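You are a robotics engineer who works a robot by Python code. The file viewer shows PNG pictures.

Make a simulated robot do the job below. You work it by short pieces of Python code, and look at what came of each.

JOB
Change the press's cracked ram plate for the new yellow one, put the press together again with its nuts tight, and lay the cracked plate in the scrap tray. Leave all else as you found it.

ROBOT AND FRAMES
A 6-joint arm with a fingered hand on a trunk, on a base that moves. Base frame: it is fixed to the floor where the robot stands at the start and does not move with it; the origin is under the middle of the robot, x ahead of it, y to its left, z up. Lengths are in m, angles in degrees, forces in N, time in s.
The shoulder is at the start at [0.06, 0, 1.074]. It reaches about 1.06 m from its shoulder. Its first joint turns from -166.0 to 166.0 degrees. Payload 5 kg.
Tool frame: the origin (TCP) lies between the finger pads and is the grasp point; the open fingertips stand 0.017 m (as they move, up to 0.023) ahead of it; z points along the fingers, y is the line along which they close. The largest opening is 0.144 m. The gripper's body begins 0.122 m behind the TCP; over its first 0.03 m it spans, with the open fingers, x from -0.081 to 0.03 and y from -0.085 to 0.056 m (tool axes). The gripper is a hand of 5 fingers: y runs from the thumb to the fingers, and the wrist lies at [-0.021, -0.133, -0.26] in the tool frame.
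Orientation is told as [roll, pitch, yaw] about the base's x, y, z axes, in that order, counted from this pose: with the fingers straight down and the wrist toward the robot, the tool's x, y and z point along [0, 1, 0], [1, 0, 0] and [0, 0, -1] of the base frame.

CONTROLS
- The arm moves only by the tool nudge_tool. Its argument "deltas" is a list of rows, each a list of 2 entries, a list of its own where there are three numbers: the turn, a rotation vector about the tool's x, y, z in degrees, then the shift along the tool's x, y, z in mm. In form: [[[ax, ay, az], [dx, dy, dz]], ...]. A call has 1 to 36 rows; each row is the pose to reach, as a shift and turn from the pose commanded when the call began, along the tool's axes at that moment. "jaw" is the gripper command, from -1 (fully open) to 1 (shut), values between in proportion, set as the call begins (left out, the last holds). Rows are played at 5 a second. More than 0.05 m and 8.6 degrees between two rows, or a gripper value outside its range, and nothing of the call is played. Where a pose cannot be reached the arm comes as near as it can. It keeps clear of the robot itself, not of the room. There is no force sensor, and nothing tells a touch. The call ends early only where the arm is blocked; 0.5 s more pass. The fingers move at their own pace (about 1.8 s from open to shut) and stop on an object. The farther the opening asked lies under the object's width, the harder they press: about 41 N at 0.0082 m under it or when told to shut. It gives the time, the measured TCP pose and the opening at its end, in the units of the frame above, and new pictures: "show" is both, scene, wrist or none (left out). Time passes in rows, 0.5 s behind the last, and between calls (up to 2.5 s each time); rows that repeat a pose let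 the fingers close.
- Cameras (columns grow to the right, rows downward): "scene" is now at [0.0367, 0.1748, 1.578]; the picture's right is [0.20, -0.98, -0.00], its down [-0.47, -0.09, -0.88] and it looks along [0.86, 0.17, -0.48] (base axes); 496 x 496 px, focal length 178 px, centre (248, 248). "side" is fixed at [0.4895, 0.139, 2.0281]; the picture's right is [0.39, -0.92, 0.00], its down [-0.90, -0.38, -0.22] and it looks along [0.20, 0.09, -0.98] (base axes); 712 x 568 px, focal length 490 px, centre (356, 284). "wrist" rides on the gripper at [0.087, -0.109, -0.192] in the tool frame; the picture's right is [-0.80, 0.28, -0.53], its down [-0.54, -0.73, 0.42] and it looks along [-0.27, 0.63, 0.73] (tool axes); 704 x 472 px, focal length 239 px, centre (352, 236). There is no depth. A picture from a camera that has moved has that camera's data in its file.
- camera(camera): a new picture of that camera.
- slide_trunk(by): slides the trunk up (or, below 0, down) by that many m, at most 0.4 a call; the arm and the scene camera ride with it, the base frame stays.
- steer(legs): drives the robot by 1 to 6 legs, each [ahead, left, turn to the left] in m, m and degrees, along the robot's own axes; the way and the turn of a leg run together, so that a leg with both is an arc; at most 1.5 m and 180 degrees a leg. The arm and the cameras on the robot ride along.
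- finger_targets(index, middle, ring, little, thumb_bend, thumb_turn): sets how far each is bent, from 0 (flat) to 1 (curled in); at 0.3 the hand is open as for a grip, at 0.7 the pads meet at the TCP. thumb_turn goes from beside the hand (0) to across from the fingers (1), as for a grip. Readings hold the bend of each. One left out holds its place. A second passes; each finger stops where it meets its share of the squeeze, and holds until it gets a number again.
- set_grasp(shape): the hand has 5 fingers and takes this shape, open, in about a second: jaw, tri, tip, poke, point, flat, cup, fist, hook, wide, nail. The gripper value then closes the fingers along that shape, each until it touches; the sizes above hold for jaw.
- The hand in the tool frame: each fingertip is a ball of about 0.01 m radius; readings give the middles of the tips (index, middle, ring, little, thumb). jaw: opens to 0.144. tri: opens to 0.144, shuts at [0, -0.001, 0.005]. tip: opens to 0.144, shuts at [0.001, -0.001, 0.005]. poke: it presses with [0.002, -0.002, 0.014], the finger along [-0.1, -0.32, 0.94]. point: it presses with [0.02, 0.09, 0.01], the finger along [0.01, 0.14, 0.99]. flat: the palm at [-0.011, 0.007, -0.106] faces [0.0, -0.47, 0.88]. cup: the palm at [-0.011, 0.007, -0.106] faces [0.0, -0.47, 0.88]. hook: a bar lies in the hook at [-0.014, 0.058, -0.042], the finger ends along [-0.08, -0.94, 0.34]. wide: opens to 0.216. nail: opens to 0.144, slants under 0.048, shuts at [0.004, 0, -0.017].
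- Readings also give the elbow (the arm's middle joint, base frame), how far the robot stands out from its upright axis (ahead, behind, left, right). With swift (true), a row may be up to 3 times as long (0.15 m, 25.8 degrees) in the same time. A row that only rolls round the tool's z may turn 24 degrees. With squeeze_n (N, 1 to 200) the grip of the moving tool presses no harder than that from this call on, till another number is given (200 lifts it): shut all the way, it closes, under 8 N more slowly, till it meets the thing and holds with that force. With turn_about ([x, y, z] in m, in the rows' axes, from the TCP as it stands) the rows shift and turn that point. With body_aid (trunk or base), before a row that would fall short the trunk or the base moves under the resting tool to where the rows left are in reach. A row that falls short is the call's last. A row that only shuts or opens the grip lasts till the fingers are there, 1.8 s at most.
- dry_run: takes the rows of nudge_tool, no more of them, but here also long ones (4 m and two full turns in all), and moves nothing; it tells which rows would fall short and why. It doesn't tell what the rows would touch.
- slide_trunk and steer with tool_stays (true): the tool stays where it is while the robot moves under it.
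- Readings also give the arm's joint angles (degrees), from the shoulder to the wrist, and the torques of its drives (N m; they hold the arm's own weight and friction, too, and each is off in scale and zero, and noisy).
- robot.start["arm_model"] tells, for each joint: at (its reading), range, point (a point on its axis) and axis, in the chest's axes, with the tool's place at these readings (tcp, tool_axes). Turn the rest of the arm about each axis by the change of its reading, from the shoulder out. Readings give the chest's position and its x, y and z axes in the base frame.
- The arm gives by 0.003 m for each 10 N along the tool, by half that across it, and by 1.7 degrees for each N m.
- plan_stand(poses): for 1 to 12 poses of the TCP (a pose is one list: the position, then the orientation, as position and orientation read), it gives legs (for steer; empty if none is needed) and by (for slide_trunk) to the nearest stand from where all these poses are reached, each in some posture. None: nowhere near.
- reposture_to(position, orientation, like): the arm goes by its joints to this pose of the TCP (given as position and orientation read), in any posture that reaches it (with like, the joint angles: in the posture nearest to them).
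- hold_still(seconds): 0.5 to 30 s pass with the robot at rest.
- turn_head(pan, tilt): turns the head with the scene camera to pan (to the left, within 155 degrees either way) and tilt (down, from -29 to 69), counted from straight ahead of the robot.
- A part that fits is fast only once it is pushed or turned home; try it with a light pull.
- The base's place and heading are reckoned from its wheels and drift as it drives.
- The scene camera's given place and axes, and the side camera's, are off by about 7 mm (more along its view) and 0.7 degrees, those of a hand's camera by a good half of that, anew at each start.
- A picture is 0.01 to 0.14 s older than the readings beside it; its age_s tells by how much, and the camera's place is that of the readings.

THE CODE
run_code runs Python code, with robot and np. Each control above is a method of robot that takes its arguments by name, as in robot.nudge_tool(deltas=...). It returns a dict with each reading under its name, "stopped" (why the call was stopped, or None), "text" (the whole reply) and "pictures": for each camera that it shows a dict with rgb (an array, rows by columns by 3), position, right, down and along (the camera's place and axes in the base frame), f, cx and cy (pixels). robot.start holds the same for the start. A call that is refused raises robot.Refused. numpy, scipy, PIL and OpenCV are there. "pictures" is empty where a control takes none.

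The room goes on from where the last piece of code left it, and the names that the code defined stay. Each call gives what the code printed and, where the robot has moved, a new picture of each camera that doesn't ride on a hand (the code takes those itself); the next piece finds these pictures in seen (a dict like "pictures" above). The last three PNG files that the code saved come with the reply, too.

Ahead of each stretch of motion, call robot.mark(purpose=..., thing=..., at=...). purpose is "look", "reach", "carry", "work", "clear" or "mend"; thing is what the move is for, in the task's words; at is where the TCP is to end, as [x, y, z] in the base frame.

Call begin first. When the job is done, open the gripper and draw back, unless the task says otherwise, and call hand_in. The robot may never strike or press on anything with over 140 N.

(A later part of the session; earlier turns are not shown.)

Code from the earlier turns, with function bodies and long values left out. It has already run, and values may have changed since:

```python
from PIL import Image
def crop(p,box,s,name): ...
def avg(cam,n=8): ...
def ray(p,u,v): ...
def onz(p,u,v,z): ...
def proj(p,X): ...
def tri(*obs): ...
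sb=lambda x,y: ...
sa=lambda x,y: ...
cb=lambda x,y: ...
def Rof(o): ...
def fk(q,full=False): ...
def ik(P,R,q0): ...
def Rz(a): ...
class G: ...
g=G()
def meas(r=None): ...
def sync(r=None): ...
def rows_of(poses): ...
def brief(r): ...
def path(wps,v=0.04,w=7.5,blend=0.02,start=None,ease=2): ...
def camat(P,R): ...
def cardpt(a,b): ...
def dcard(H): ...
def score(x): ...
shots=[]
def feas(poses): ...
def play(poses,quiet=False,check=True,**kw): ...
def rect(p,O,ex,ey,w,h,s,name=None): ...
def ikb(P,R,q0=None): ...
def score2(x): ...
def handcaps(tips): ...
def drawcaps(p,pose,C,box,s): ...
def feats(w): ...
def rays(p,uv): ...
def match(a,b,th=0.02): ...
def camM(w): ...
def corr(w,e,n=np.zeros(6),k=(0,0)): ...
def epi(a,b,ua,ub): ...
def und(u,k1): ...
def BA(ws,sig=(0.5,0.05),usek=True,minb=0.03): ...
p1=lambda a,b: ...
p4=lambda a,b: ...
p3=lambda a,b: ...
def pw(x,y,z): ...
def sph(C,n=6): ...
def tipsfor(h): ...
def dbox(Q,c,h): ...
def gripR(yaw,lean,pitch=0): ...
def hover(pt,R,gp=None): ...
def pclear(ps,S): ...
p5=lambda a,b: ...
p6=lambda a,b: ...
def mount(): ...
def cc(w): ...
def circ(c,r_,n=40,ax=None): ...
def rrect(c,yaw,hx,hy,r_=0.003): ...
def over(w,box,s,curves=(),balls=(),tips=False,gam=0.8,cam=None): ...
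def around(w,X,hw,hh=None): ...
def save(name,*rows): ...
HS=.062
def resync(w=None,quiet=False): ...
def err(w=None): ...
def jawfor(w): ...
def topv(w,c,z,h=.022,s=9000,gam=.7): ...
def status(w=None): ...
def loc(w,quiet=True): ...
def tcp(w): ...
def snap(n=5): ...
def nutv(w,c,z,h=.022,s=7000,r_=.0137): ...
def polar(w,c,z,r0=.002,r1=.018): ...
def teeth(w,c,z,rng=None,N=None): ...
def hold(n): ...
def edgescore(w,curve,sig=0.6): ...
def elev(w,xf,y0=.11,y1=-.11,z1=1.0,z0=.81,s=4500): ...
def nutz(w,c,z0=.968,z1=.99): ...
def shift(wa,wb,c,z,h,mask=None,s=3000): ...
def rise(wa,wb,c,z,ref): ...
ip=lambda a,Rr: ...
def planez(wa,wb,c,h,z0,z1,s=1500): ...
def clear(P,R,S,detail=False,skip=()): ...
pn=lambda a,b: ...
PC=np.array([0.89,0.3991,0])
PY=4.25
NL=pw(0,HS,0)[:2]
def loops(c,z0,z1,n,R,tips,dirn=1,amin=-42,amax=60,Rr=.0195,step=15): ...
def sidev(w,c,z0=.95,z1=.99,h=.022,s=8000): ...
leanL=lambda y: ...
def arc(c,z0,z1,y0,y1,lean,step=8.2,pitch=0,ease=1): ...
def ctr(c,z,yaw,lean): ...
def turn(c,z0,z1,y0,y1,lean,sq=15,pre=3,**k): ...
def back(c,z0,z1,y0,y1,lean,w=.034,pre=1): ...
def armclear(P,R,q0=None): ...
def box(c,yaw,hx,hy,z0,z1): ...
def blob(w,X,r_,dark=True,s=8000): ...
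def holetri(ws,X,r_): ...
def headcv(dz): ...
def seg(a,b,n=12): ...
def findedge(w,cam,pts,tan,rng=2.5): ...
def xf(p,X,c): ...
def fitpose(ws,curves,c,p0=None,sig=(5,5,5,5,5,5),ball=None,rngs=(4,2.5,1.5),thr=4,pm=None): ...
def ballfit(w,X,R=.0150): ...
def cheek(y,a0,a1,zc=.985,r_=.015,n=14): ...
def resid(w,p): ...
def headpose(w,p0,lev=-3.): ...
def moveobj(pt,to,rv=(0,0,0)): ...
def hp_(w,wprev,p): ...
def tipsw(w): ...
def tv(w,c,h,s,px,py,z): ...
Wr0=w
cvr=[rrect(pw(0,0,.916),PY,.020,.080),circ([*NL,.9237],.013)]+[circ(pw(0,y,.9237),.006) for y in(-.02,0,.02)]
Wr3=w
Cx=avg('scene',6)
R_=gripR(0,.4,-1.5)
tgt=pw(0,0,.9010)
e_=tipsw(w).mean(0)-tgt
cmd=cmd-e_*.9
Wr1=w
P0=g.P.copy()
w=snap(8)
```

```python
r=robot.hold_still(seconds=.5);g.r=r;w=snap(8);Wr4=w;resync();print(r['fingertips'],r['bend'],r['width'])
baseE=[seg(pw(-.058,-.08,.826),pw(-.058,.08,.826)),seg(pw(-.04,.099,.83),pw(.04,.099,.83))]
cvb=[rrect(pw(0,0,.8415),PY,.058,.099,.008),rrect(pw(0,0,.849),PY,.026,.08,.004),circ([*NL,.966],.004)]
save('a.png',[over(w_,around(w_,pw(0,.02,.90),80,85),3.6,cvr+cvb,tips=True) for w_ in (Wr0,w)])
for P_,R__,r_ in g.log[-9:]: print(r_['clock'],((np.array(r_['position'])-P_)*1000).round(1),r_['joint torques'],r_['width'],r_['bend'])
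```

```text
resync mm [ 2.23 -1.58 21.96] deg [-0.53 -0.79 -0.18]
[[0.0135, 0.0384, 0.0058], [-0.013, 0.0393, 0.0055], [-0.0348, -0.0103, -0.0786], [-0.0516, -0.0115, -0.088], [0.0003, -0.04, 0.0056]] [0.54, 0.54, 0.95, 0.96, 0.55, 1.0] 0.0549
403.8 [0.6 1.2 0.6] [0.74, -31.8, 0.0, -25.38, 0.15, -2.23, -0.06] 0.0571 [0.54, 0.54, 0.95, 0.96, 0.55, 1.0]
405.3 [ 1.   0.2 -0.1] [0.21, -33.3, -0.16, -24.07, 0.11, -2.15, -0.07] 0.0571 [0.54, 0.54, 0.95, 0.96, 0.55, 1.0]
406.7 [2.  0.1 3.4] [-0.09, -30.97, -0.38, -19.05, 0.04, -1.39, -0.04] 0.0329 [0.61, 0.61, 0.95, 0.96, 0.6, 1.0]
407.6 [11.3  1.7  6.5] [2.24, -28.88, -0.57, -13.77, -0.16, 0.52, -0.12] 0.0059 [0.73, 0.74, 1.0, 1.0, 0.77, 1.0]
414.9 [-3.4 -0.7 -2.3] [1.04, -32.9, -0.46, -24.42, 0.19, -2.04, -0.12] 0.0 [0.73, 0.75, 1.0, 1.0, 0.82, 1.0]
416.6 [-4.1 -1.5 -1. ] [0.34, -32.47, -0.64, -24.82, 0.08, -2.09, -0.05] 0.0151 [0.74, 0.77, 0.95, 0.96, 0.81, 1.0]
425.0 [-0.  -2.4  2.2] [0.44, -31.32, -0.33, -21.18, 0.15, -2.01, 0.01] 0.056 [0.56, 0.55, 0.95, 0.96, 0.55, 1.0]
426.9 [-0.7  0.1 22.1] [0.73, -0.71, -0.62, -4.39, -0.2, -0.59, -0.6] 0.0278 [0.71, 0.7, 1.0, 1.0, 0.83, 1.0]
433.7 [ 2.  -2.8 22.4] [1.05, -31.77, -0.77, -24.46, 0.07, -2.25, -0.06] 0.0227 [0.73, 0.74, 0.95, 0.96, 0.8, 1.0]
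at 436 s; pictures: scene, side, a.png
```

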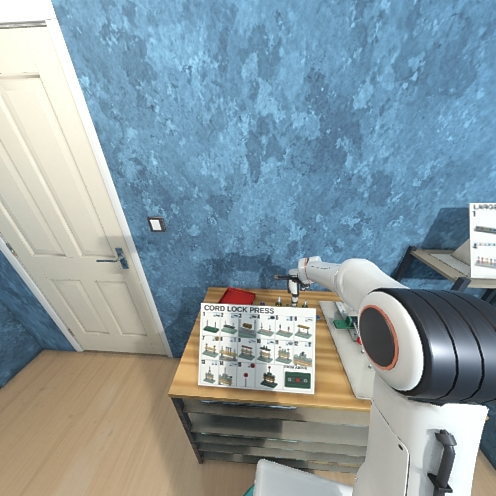

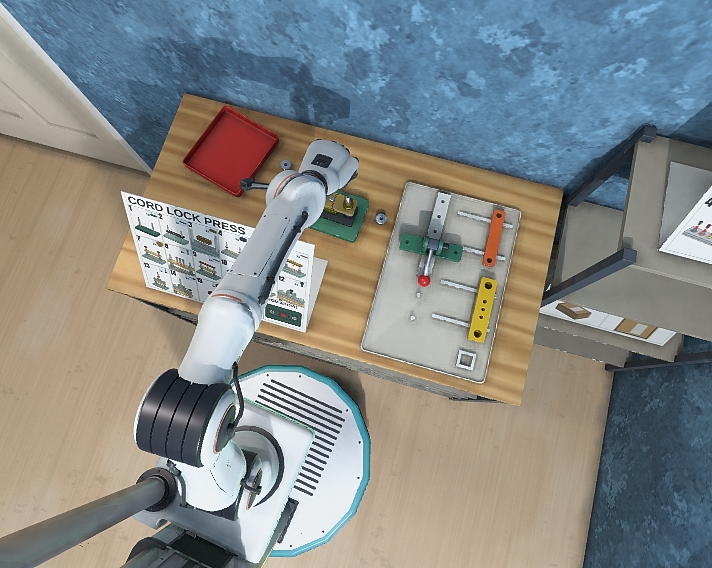

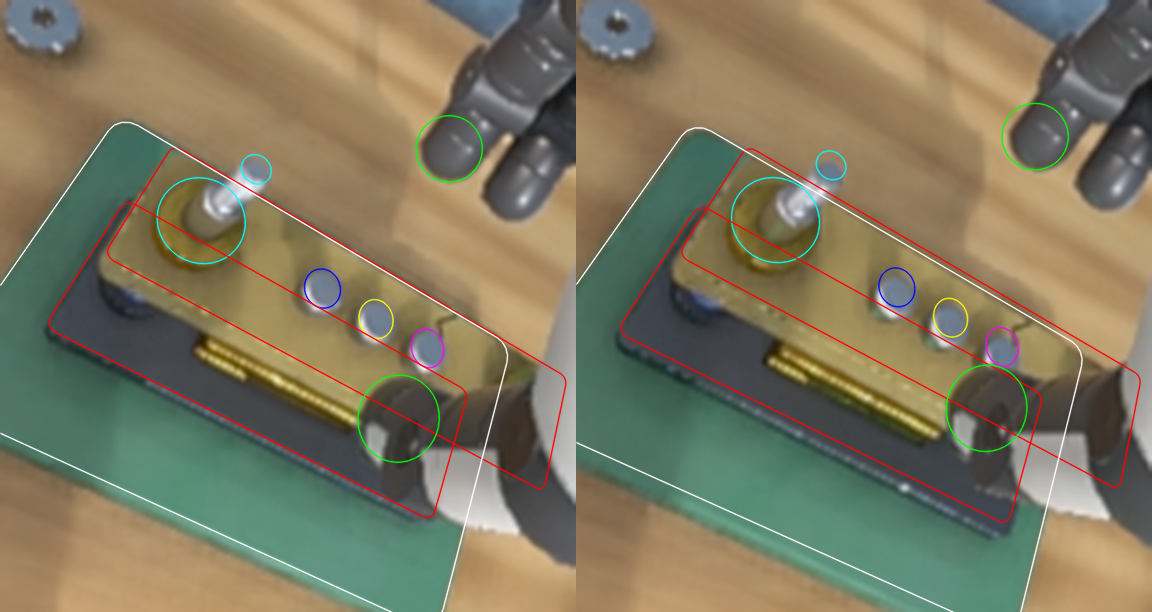

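```python
def pressE():
    return [seg(pw(.058,.05,.8405),pw(.058,.09,.8405)),seg(pw(-.045,.099,.825),pw(.045,.099,.825)),seg(pw(-.058,-.08,.8235),pw(-.058,.06,.8235),20),
            seg(pw(-.026,-.07,.8415),pw(-.026,.07,.8415),20),seg(pw(-.02,.08,.8415),pw(.0,.08,.8415),6),seg(pw(.020,-.02,.916),pw(.020,.04,.916))]
pA=fitpose([Wr0],pressE(),pw(0,0,.85),sig=(5,5,.01,.01,.01,3));pB=fitpose([Wr4],pressE(),pw(0,0,.85),sig=(5,5,.01,.01,.01,3));print(pA,pB)
d=pB[0]-pA[0];PC0=PC.copy();PY0=PY
PC=PC+np.r_[d[:2]/1000,0];PY=PY+d[5];NR=pw(0,-HS,0)[:2];NL=pw(0,HS,0)[:2];print(PC,PY)
def presscv(): return [rrect(pw(0,0,.916),PY,.020,.080),circ([*NL,.9237],.013)]+[circ(pw(0,y,.9237),.006) for y in(-.02,0,.02)]+[circ([*NL,.966],.004),circ([*NR,.966],.004),circ([*NR,.9237],.013)]
cvr=presscv()
robot.mark(purpose='mend',thing='cracked ram plate',at=pw(0,0,.909).round(4).tolist())
R_=gripR(0,.4,0);tgt=pw(0,0,.9050);cmd=tgt.copy()
play(path([hover(cmd,R_)],v=.02),quiet=True);w=snap();status();e_=tipsw(w).mean(0)-tgt;print(e_*1000);cmd=cmd-e_*.9
play([hover(cmd,R_)]*4,jaw=jawfor(.038),squeeze_n=24,quiet=True);w=snap();status();print(g.r['fingertips'],g.r['width'])
save('a.png',[over(Wr4,around(Wr4,pw(0,.02,.90),80,85),3.4,cvr),over(w,(255,200,415,370),3.4,cvr,tips=True)])
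```

```text
(array([-0.0225,  0.6378,  0.    ,  0.0003, -0.0005, -0.618 ]), array([0.1747, 0.2551, 0.01  , 0.01  , 0.01  , 0.225 ]), np.float64(0.5242163503606516)) (array([-3.6478, -0.03  ,  0.0002,  0.0002,  0.0003, -1.6703]), array([0.1806, 0.259 , 0.01  , 0.01  , 0.01  , 0.2151]), np.float64(0.5607612437247071))
[0.8864 0.3984 0.    ] 3.19766649021839
err [-0.61  0.07  0.27] [ 0.05  0.11 -0.02] tips [0.0135, 0.0384, 0.0058] [0.0003, -0.04, 0.0056] mid [0.8858 0.3982 0.9049] dz 0.4 gap 79.2 ang -0.2 tq [0.25, -32.74, -0.64, -23.0, 0.0, -2.02, -0.06]
[-0.5298 -0.2182 -0.0803]
err [-0.01  0.32  2.04] [ 0.09  0.13 -0.11] tips [0.0113, 0.029, 0.0054] [0.0006, -0.0292, 0.0039] mid [0.8872 0.3987 0.9075] dz -1.6 gap 58.1 ang -0.9 tq [-0.19, -22.7, -0.13, -13.41, -0.01, -0.59, -0.16]
[[0.0113, 0.029, 0.0054], [-0.0117, 0.0287, 0.0054], [-0.0348, -0.0078, -0.0882], [-0.0517, -0.0105, -0.0958], [0.0006, -0.0292, 0.0039]] 0.0388
at 440 s; pictures: scene, side, a.png
```

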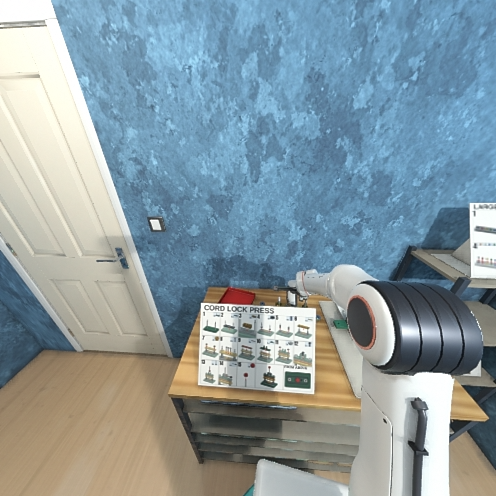

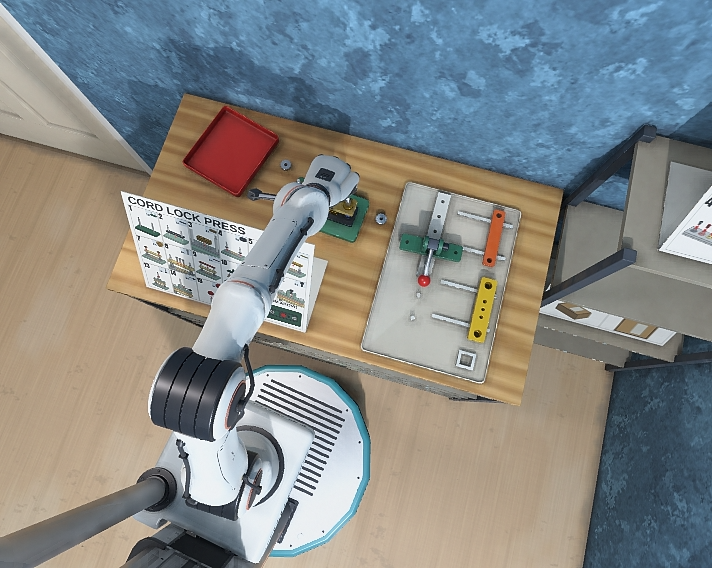

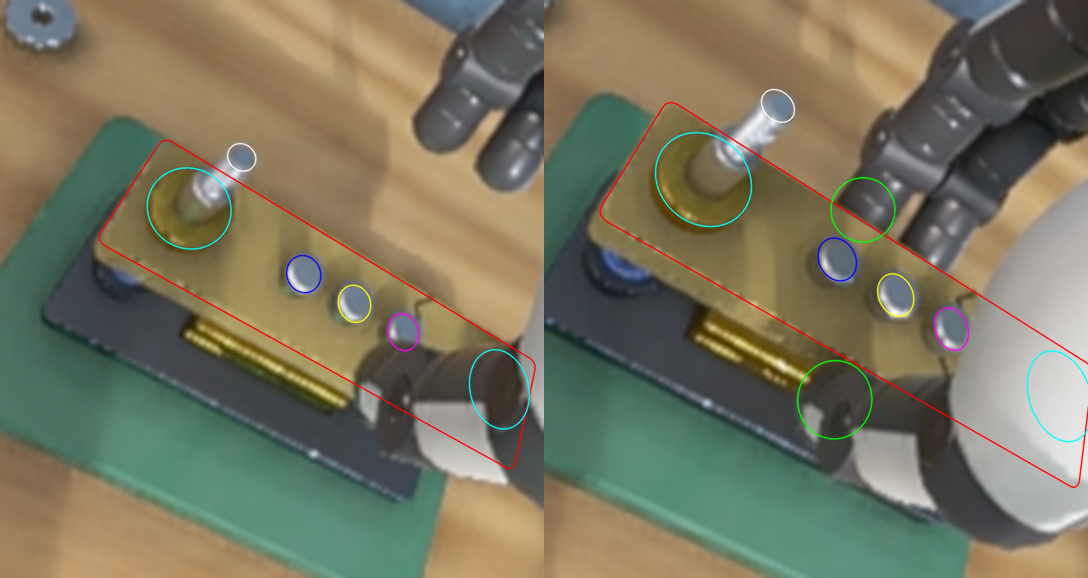

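```python
r=robot.hold_still(seconds=.5);g.r=r;print(r['text'])
w=snap(8);status();Sx=avg('side',6);Cx=avg('scene',6)
save('a.png',[over(w,(300,225,420,365),5,cvr,tips=True,gam=.55),over(Cx,(265,255,335,320),8)],[over(Sx,(235,130,385,250),5)])
```

```text
clock: 440.2
position: [0.8866, 0.3967, 0.9145]
orientation: [0.4, 0.0, 3.2]
width: 0.0358
shape: tri
bend: [0.59, 0.59, 0.98, 0.99, 0.6, 1.0]
fingertips: [[0.0114, 0.0296, 0.0055], [-0.0117, 0.0287, 0.0054], [-0.0346, -0.0092, -0.0845], [-0.0518, -0.0112, -0.0932], [0.0004, -0.0301, 0.005]]
joint angles: [-7.5, 20.0, 0.0, 107.4, -12.4, 18.1, 6.5]
joint torques: [-0.02, -28.07, -0.81, -17.87, 0.04, -1.23, -0.08]
elbow: [0.4077, 0.3276, 1.3941]
trunk travel left (down, up): [-0.483, 0.107]
robot x, y, heading: [0.1885, 0.3039, -0.4]
stands out: [0.78, 0.319, 0.319, 0.319]
chest position: [0.1914, 0.3026, 1.0735]
chest axes: [[1.0, -0.0053, -0.0009], [0.0053, 1.0, -0.0005], [0.0009, 0.0005, 1.0]]
head pan, tilt: [11.3, 28.6]
err [-0.2  -0.06  1.66] [ 0.03  0.08 -0.09] tips [0.0114, 0.0296, 0.0055] [0.0004, -0.0301, 0.005] mid [0.8867 0.3982 0.9065] dz -0.5 gap 59.3 ang -0.6 tq [-0.02, -28.07, -0.81, -17.87, 0.04, -1.23, -0.08]
at 440 s; pictures: scene, side, a.png
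```

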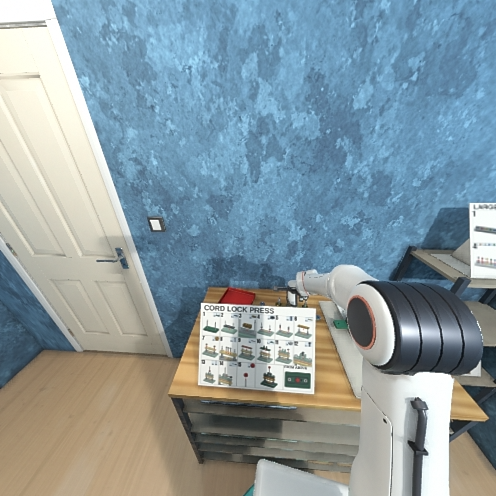

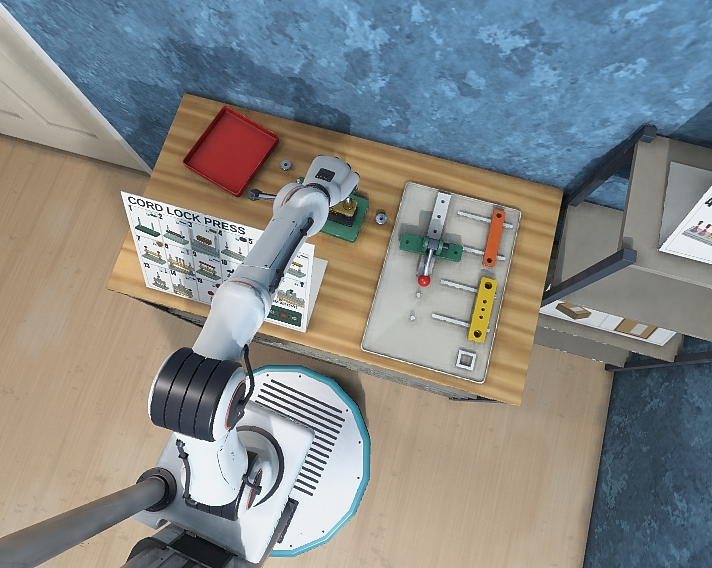

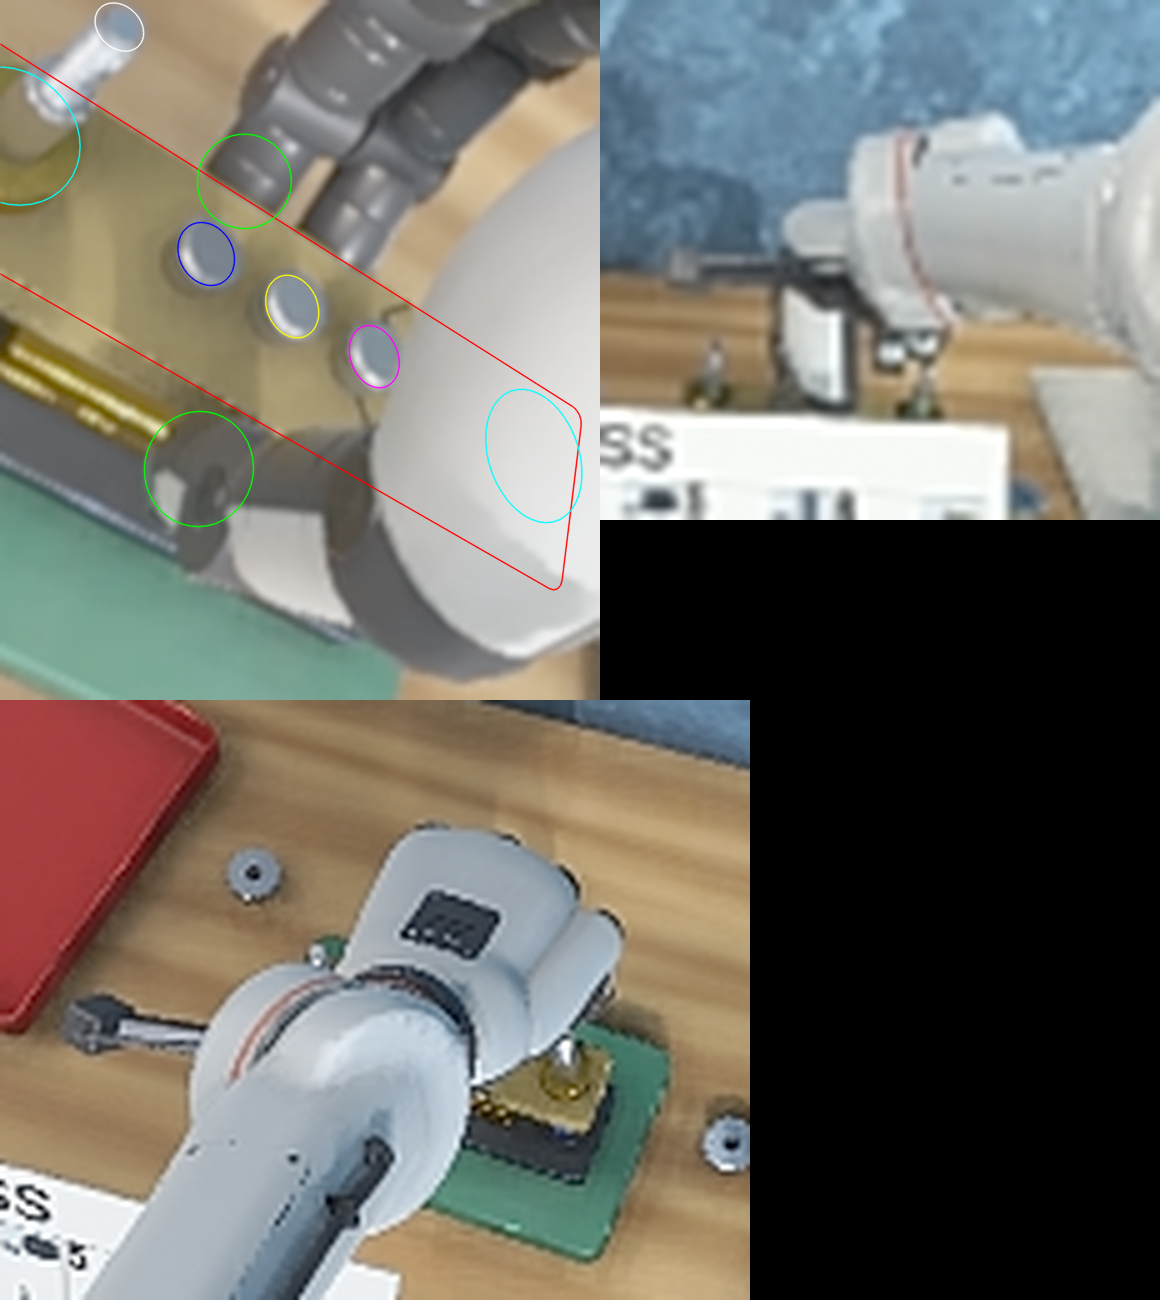

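```python
fr=[robot.camera(camera='wrist') for i in range(6)]
print([f.get('clock') for f in fr],[f['pictures']['wrist']['position'].round(4).tolist() for f in fr])
ims=[over(f['pictures']['wrist'],(290,225,400,345),3.5,gam=.6) for f in fr]
save('a.png',ims[:3],ims[3:])
for i in range(3):
    r=robot.hold_still(seconds=.5);g.r=r;print(r['clock'],r['position'],r['width'],r['bend'],r['joint torques'],r['fingertips'][0],r['fingertips'][4])
```

```text
[None, None, None, None, None, None] [[0.7722, 0.4785, 1.1051], [0.7722, 0.4785, 1.1051], [0.7722, 0.4785, 1.1051], [0.7722, 0.4785, 1.1051], [0.7722, 0.4785, 1.1051], [0.7722, 0.4785, 1.1051]]
440.9 [0.8865, 0.3971, 0.9118] 0.032 [0.59, 0.6, 0.96, 0.97, 0.61, 1.0] [0.06, -31.86, -0.59, -21.11, 0.08, -1.52, -0.05] [0.0131, 0.0279, 0.0062] [0.0001, -0.028, 0.005]
441.5 [0.8866, 0.3971, 0.9114] 0.0342 [0.59, 0.6, 0.96, 0.97, 0.61, 1.0] [0.16, -32.34, -0.87, -21.72, 0.11, -1.79, -0.03] [0.0131, 0.0279, 0.0062] [0.0002, -0.0282, 0.004]
442.1 [0.8866, 0.3971, 0.9114] 0.0342 [0.59, 0.6, 0.96, 0.97, 0.61, 1.0] [0.04, -32.32, -0.71, -22.14, 0.07, -1.74, 0.02] [0.0131, 0.0279, 0.0062] [0.0002, -0.0282, 0.004]
at 442 s; pictures: scene, side, a.png
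```

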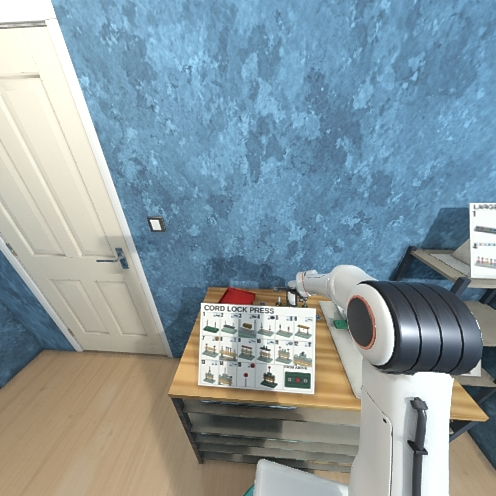

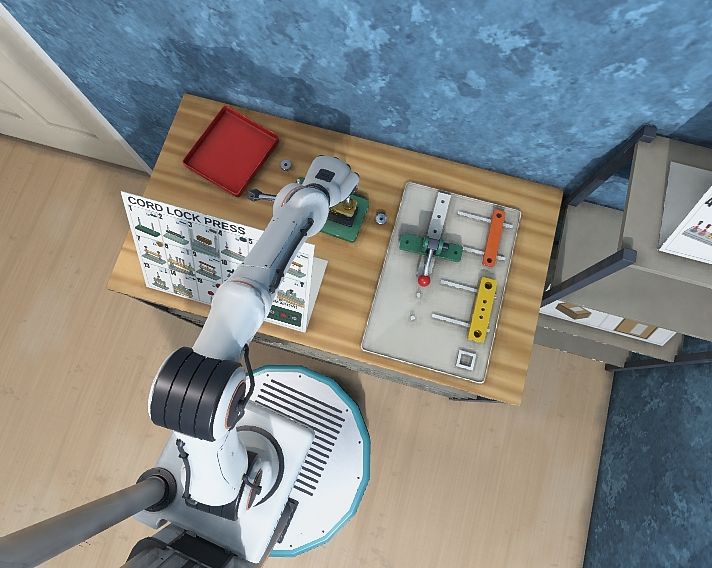

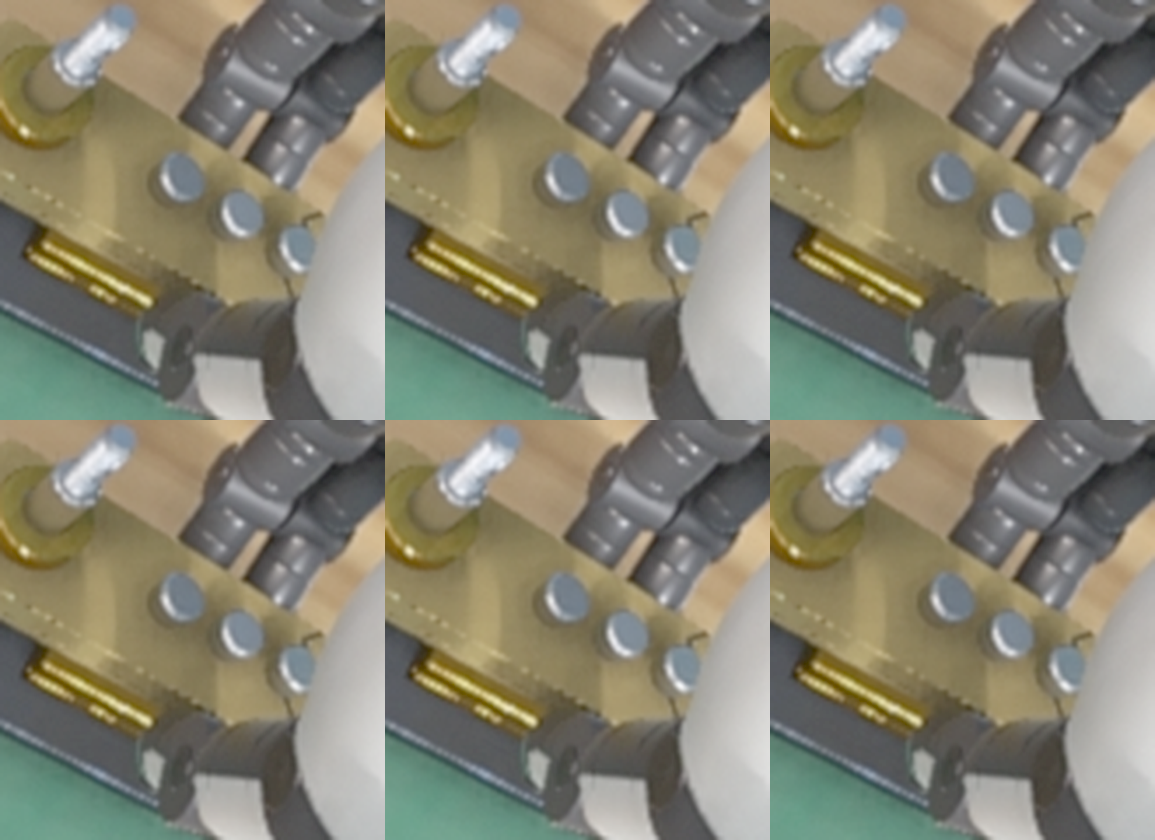

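```python
import inspect
w=snap();status(w)
print(w['r']['text'])
Image.fromarray(w['rgb']).resize((1408,944),Image.LANCZOS).save('w.png')
S=avg('scene');C=avg('side')
Image.fromarray(S['rgb']).resize((992,992),Image.LANCZOS).save('s.png')
Image.fromarray(C['rgb']).resize((1424,1136),Image.LANCZOS).save('c.png')
```

```text
err [-0.72  0.25  0.43] [ 0.04  0.11 -0.08] tips [0.0131, 0.0279, 0.0062] [0.0002, -0.0282, 0.004] mid [0.8865 0.399  0.9055] dz -2.2 gap 56.2 ang 0.7 tq [0.04, -32.32, -0.71, -22.14, 0.07, -1.74, 0.02]
clock: 442.1
position: [0.8866, 0.3971, 0.9114]
orientation: [0.4, 0.1, 3.2]
width: 0.0342
shape: tri
bend: [0.59, 0.6, 0.96, 0.97, 0.61, 1.0]
fingertips: [[0.0131, 0.0279, 0.0062], [-0.0112, 0.028, 0.0059], [-0.0367, -0.0092, -0.0798], [-0.051, -0.0116, -0.0898], [0.0002, -0.0282, 0.004]]
joint angles: [-7.5, 20.1, 0.0, 107.7, -12.3, 17.8, 6.6]
joint torques: [0.04, -32.32, -0.71, -22.14, 0.07, -1.74, 0.02]
elbow: [0.4102, 0.3228, 1.3916]
trunk travel left (down, up): [-0.483, 0.107]
robot x, y, heading: [0.1884, 0.3039, -0.4]
stands out: [0.779, 0.319, 0.319, 0.319]
chest position: [0.1917, 0.3026, 1.0734]
chest axes: [[1.0, -0.0052, -0.0013], [0.0052, 1.0, -0.0006], [0.0013, 0.0006, 1.0]]
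head pan, tilt: [11.3, 28.6]
at 442 s; pictures: w.png, s.png, c.png
```

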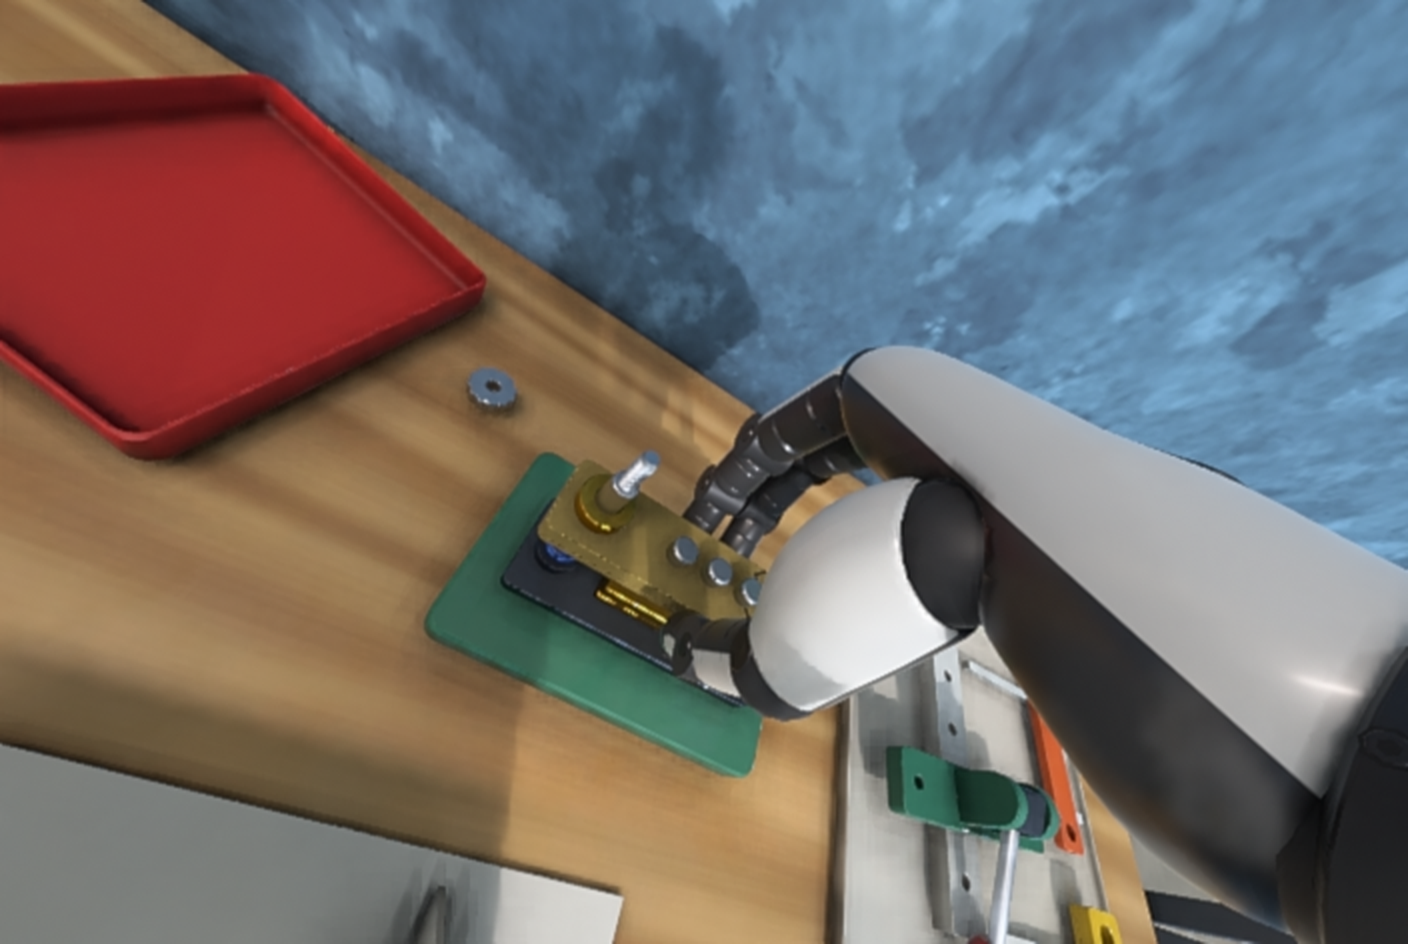

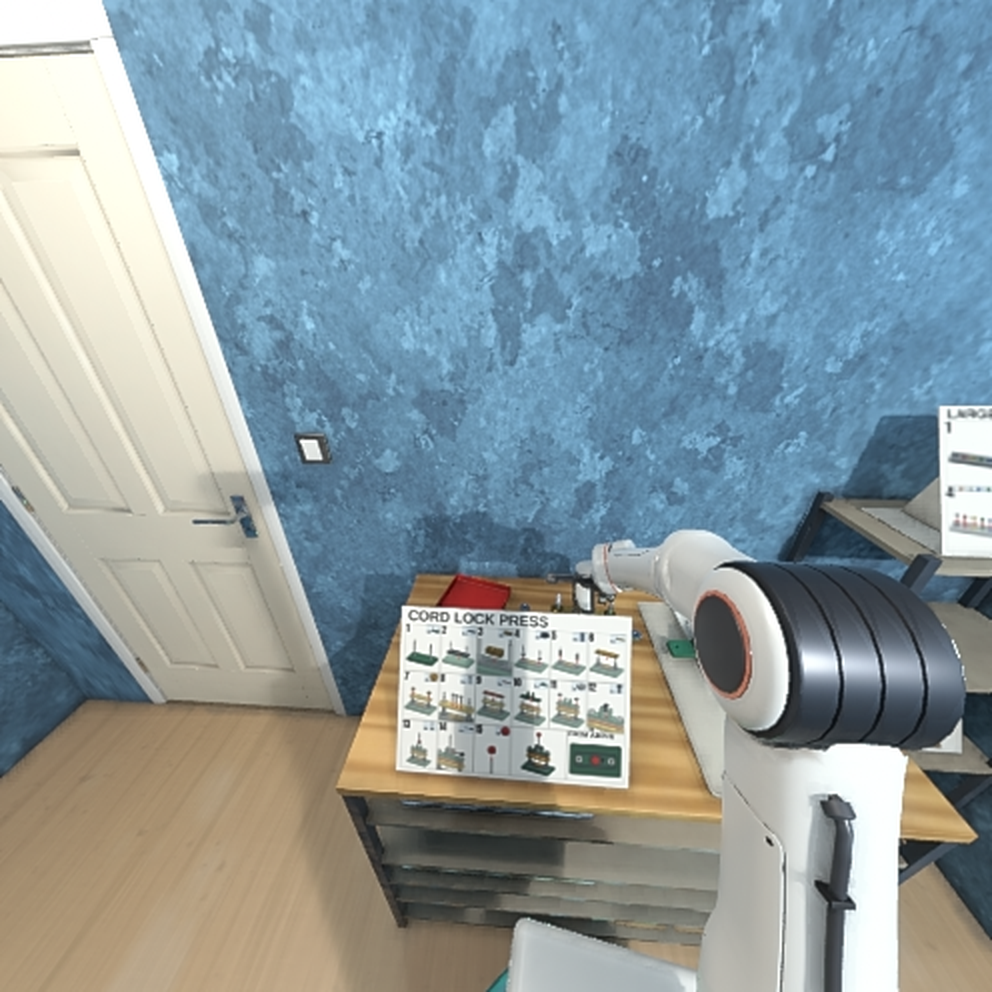

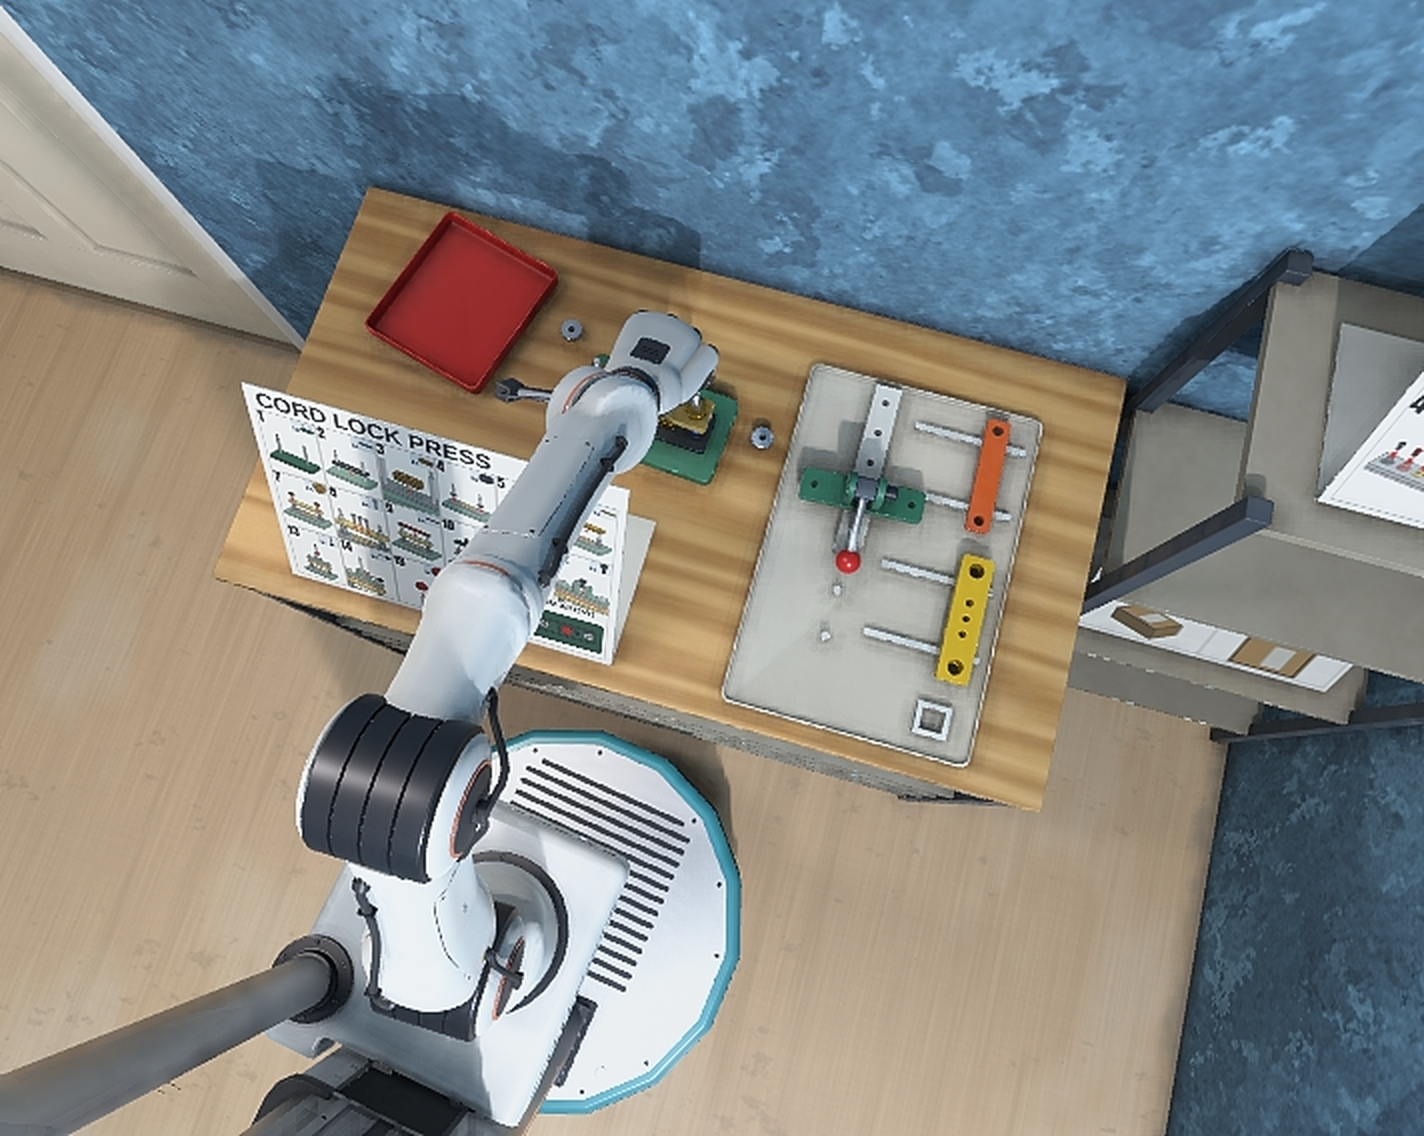

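```python
for P_,R_,r in g.log[-26:]:
    t=np.array(r['fingertips']);print(r['clock'],P_.round(4),r['position'],r['shape'],r['width'],'gap %.1f'%(1000*((t[0,1]+t[1,1])/2-t[4,1])),t[0],t[4],r['joint torques'])
w=shots[-1]
save('a.png',over(w,around(w,pw(0,0.01,.91),90,70),7,presscv(),tips=True))
```

```text
365.3 [0.8913 0.3932 1.0015] [0.89, 0.3939, 1.0018] tip 0.0211 gap 30.1 [0.0011 0.0171 0.0049] [-0.0012 -0.0232  0.0032] [1.28, -40.84, -0.12, -29.28, 3.41, 1.99, 0.17]
370.3 [0.8927 0.1044 0.916 ] [0.8922, 0.1053, 0.9203] tip 0.0172 gap 27.7 [0.0016 0.0167 0.0045] [-0.0036 -0.0209  0.0028] [0.8, -49.61, -0.45, -27.07, 4.04, 3.08, 0.23]
372.4 [0.8945 0.1068 0.9053] [0.8953, 0.1065, 0.9086] tip 0.0169 gap 27.9 [0.0016 0.0167 0.0045] [-0.0046 -0.021   0.0034] [0.94, -51.98, -0.49, -26.07, 4.2, 3.38, 0.16]
376.6 [0.8953 0.1078 0.8963] [0.8939, 0.1093, 0.8988] tip 0.0169 gap 28.4 [0.0016 0.0167 0.0045] [-0.0038 -0.0215  0.0031] [0.7, -51.41, -0.4, -25.88, 4.2, 3.38, 0.25]
377.7 [0.8953 0.1078 0.8888] [0.8948, 0.1064, 0.893] tip 0.0169 gap 27.9 [0.0016 0.0167 0.0045] [-0.0029 -0.021   0.004 ] [0.07, -47.94, 0.0, -24.32, 3.79, 2.9, 0.14]
378.5 [0.8953 0.1078 0.8868] [0.8954, 0.1077, 0.8909] tip 0.0171 gap 27.3 [0.0016 0.0167 0.0045] [-0.002  -0.0205  0.0047] [0.88, -45.14, -0.28, -21.83, 2.66, 1.85, -0.05]
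381.5 [0.8989 0.0571 0.942 ] [0.8994, 0.0569, 0.9437] tip 0.0468 gap 47.4 [0.0002 0.0332 0.0056] [-0.0005 -0.0335  0.0046] [0.34, -45.39, -0.33, -22.14, 2.67, 1.31, -0.21]
386.1 [0.8898 0.4021 1.005 ] [0.8881, 0.4034, 1.0044] tri 0.048 gap 70.3 [0.0124 0.0347 0.0052] [ 0.0008 -0.0357  0.0042] [0.95, -32.07, -0.6, -25.01, 0.17, -2.13, -0.04]
387.7 [0.8915 0.3971 0.9343] [0.8923, 0.3972, 0.9327] tri 0.0479 gap 70.3 [0.0124 0.0347 0.0052] [ 0.0008 -0.0357  0.0042] [0.69, -34.13, -0.73, -23.61, 0.02, -2.14, 0.09]
389.2 [0.8904 0.3977 0.9353] [0.8908, 0.3968, 0.9343] tri 0.0238 gap 43.4 [0.0119 0.0211 0.0064] [ 0.0003 -0.0221  0.0044] [1.04, -33.86, -0.23, -23.18, 0.15, -2.15, -0.06]
390.2 [0.8904 0.3977 0.9443] [0.8906, 0.3969, 0.9429] tri 0.0231 gap 43.4 [0.0119 0.0211 0.0064] [ 0.0003 -0.0221  0.0044] [1.42, -34.67, -0.09, -25.44, 0.08, -2.23, -0.02]
392.6 [0.9252 0.2693 1.005 ] [0.9236, 0.2691, 1.0071] tri 0.0228 gap 43.9 [0.0119 0.0211 0.0064] [ 0.0003 -0.0221  0.0044] [0.08, -36.23, -0.1, -25.98, -0.92, -1.96, 0.03]
395.5 [ 0.9835 -0.0406  0.855 ] [0.9845, -0.0423, 0.8582] tri 0.0227 gap 43.9 [0.0119 0.0211 0.0064] [ 0.0003 -0.0221  0.0044] [0.06, -50.54, -0.37, -25.85, -2.03, -1.18, 0.0]
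397.6 [ 0.9835 -0.0292  0.8391] [0.9839, -0.0284, 0.8411] tri 0.0223 gap 43.8 [0.0119 0.0211 0.0064] [ 0.0003 -0.0221  0.0044] [0.24, -48.37, -0.65, -24.98, -1.59, -0.97, 0.04]
399.7 [ 0.9835 -0.0292  0.8844] [0.9832, -0.0277, 0.8857] tri 0.041 gap 60.9 [0.0117 0.0303 0.0058] [-0.0001 -0.0311  0.0032] [0.17, -47.85, -0.7, -24.22, -1.72, -1.09, 0.01]
403.8 [0.8905 0.3986 0.97  ] [0.8911, 0.3998, 0.9706] tri 0.0571 gap 79.4 [0.012  0.0388 0.0057] [ 0.0006 -0.0403  0.0037] [0.74, -31.8, 0.0, -25.38, 0.15, -2.23, -0.06]
405.3 [0.8901 0.3976 0.9105] [0.8911, 0.3978, 0.9104] tri 0.0571 gap 79.4 [0.012  0.0388 0.0057] [ 0.0006 -0.0403  0.0037] [0.21, -33.3, -0.16, -24.07, 0.11, -2.15, -0.07]
406.7 [0.8895 0.3984 0.9099] [0.8915, 0.3985, 0.9133] tri 0.0329 gap 55.5 [0.0133 0.0247 0.0061] [ 0.0005 -0.03    0.0047] [-0.09, -30.97, -0.38, -19.05, 0.04, -1.39, -0.04]
407.6 [0.8895 0.3984 0.9209] [0.9008, 0.4001, 0.9274] tri 0.0059 gap -18.0 [ 0.012   0.0016 -0.0003] [ 0.0011  0.018  -0.0107] [2.24, -28.88, -0.57, -13.77, -0.16, 0.52, -0.12]
414.9 [0.8958 0.4001 0.9474] [0.8924, 0.3994, 0.9451] tri 0.0 gap -32.8 [ 0.0111 -0.0026  0.0019] [ 0.0014  0.0256 -0.012 ] [1.04, -32.9, -0.46, -24.42, 0.19, -2.04, -0.12]
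416.6 [0.8905 0.3986 0.955 ] [0.8864, 0.3971, 0.954] tri 0.0151 gap -31.6 [ 0.0097 -0.0007 -0.0042] [ 0.001   0.026  -0.0168] [0.34, -32.47, -0.64, -24.82, 0.08, -2.09, -0.05]
425.0 [0.8904 0.3986 0.906 ] [0.8904, 0.3962, 0.9082] tri 0.056 gap 74.8 [0.0124 0.0356 0.0052] [ 0.0001 -0.0382  0.0034] [0.44, -31.32, -0.33, -21.18, 0.15, -2.01, 0.01]
426.9 [0.8901 0.4004 0.9036] [0.8894, 0.4005, 0.9257] tri 0.0278 gap 16.1 [0.0104 0.0106 0.0005] [ 0.0012 -0.0046 -0.0042] [0.73, -0.71, -0.62, -4.39, -0.2, -0.59, -0.6]
433.7 [0.8901 0.4004 0.9536] [0.8921, 0.3976, 0.976] tri 0.0227 gap -10.8 [ 0.0112  0.0038 -0.0016] [ 0.0005  0.0136 -0.0113] [1.05, -31.77, -0.77, -24.46, 0.07, -2.25, -0.06]
437.6 [0.8869 0.3979 0.91  ] [0.8855, 0.3982, 0.9112] tri 0.0549 gap 79.1 [0.0135 0.0384 0.0058] [ 0.0003 -0.04    0.0056] [0.25, -32.74, -0.64, -23.0, 0.0, -2.02, -0.06]
439.5 [0.8874 0.3981 0.9101] [0.8871, 0.3981, 0.9197] tri 0.0388 gap 58.1 [0.0113 0.029  0.0054] [ 0.0006 -0.0292  0.0039] [-0.19, -22.7, -0.13, -13.41, -0.01, -0.59, -0.16]
at 442 s; pictures: a.png
```

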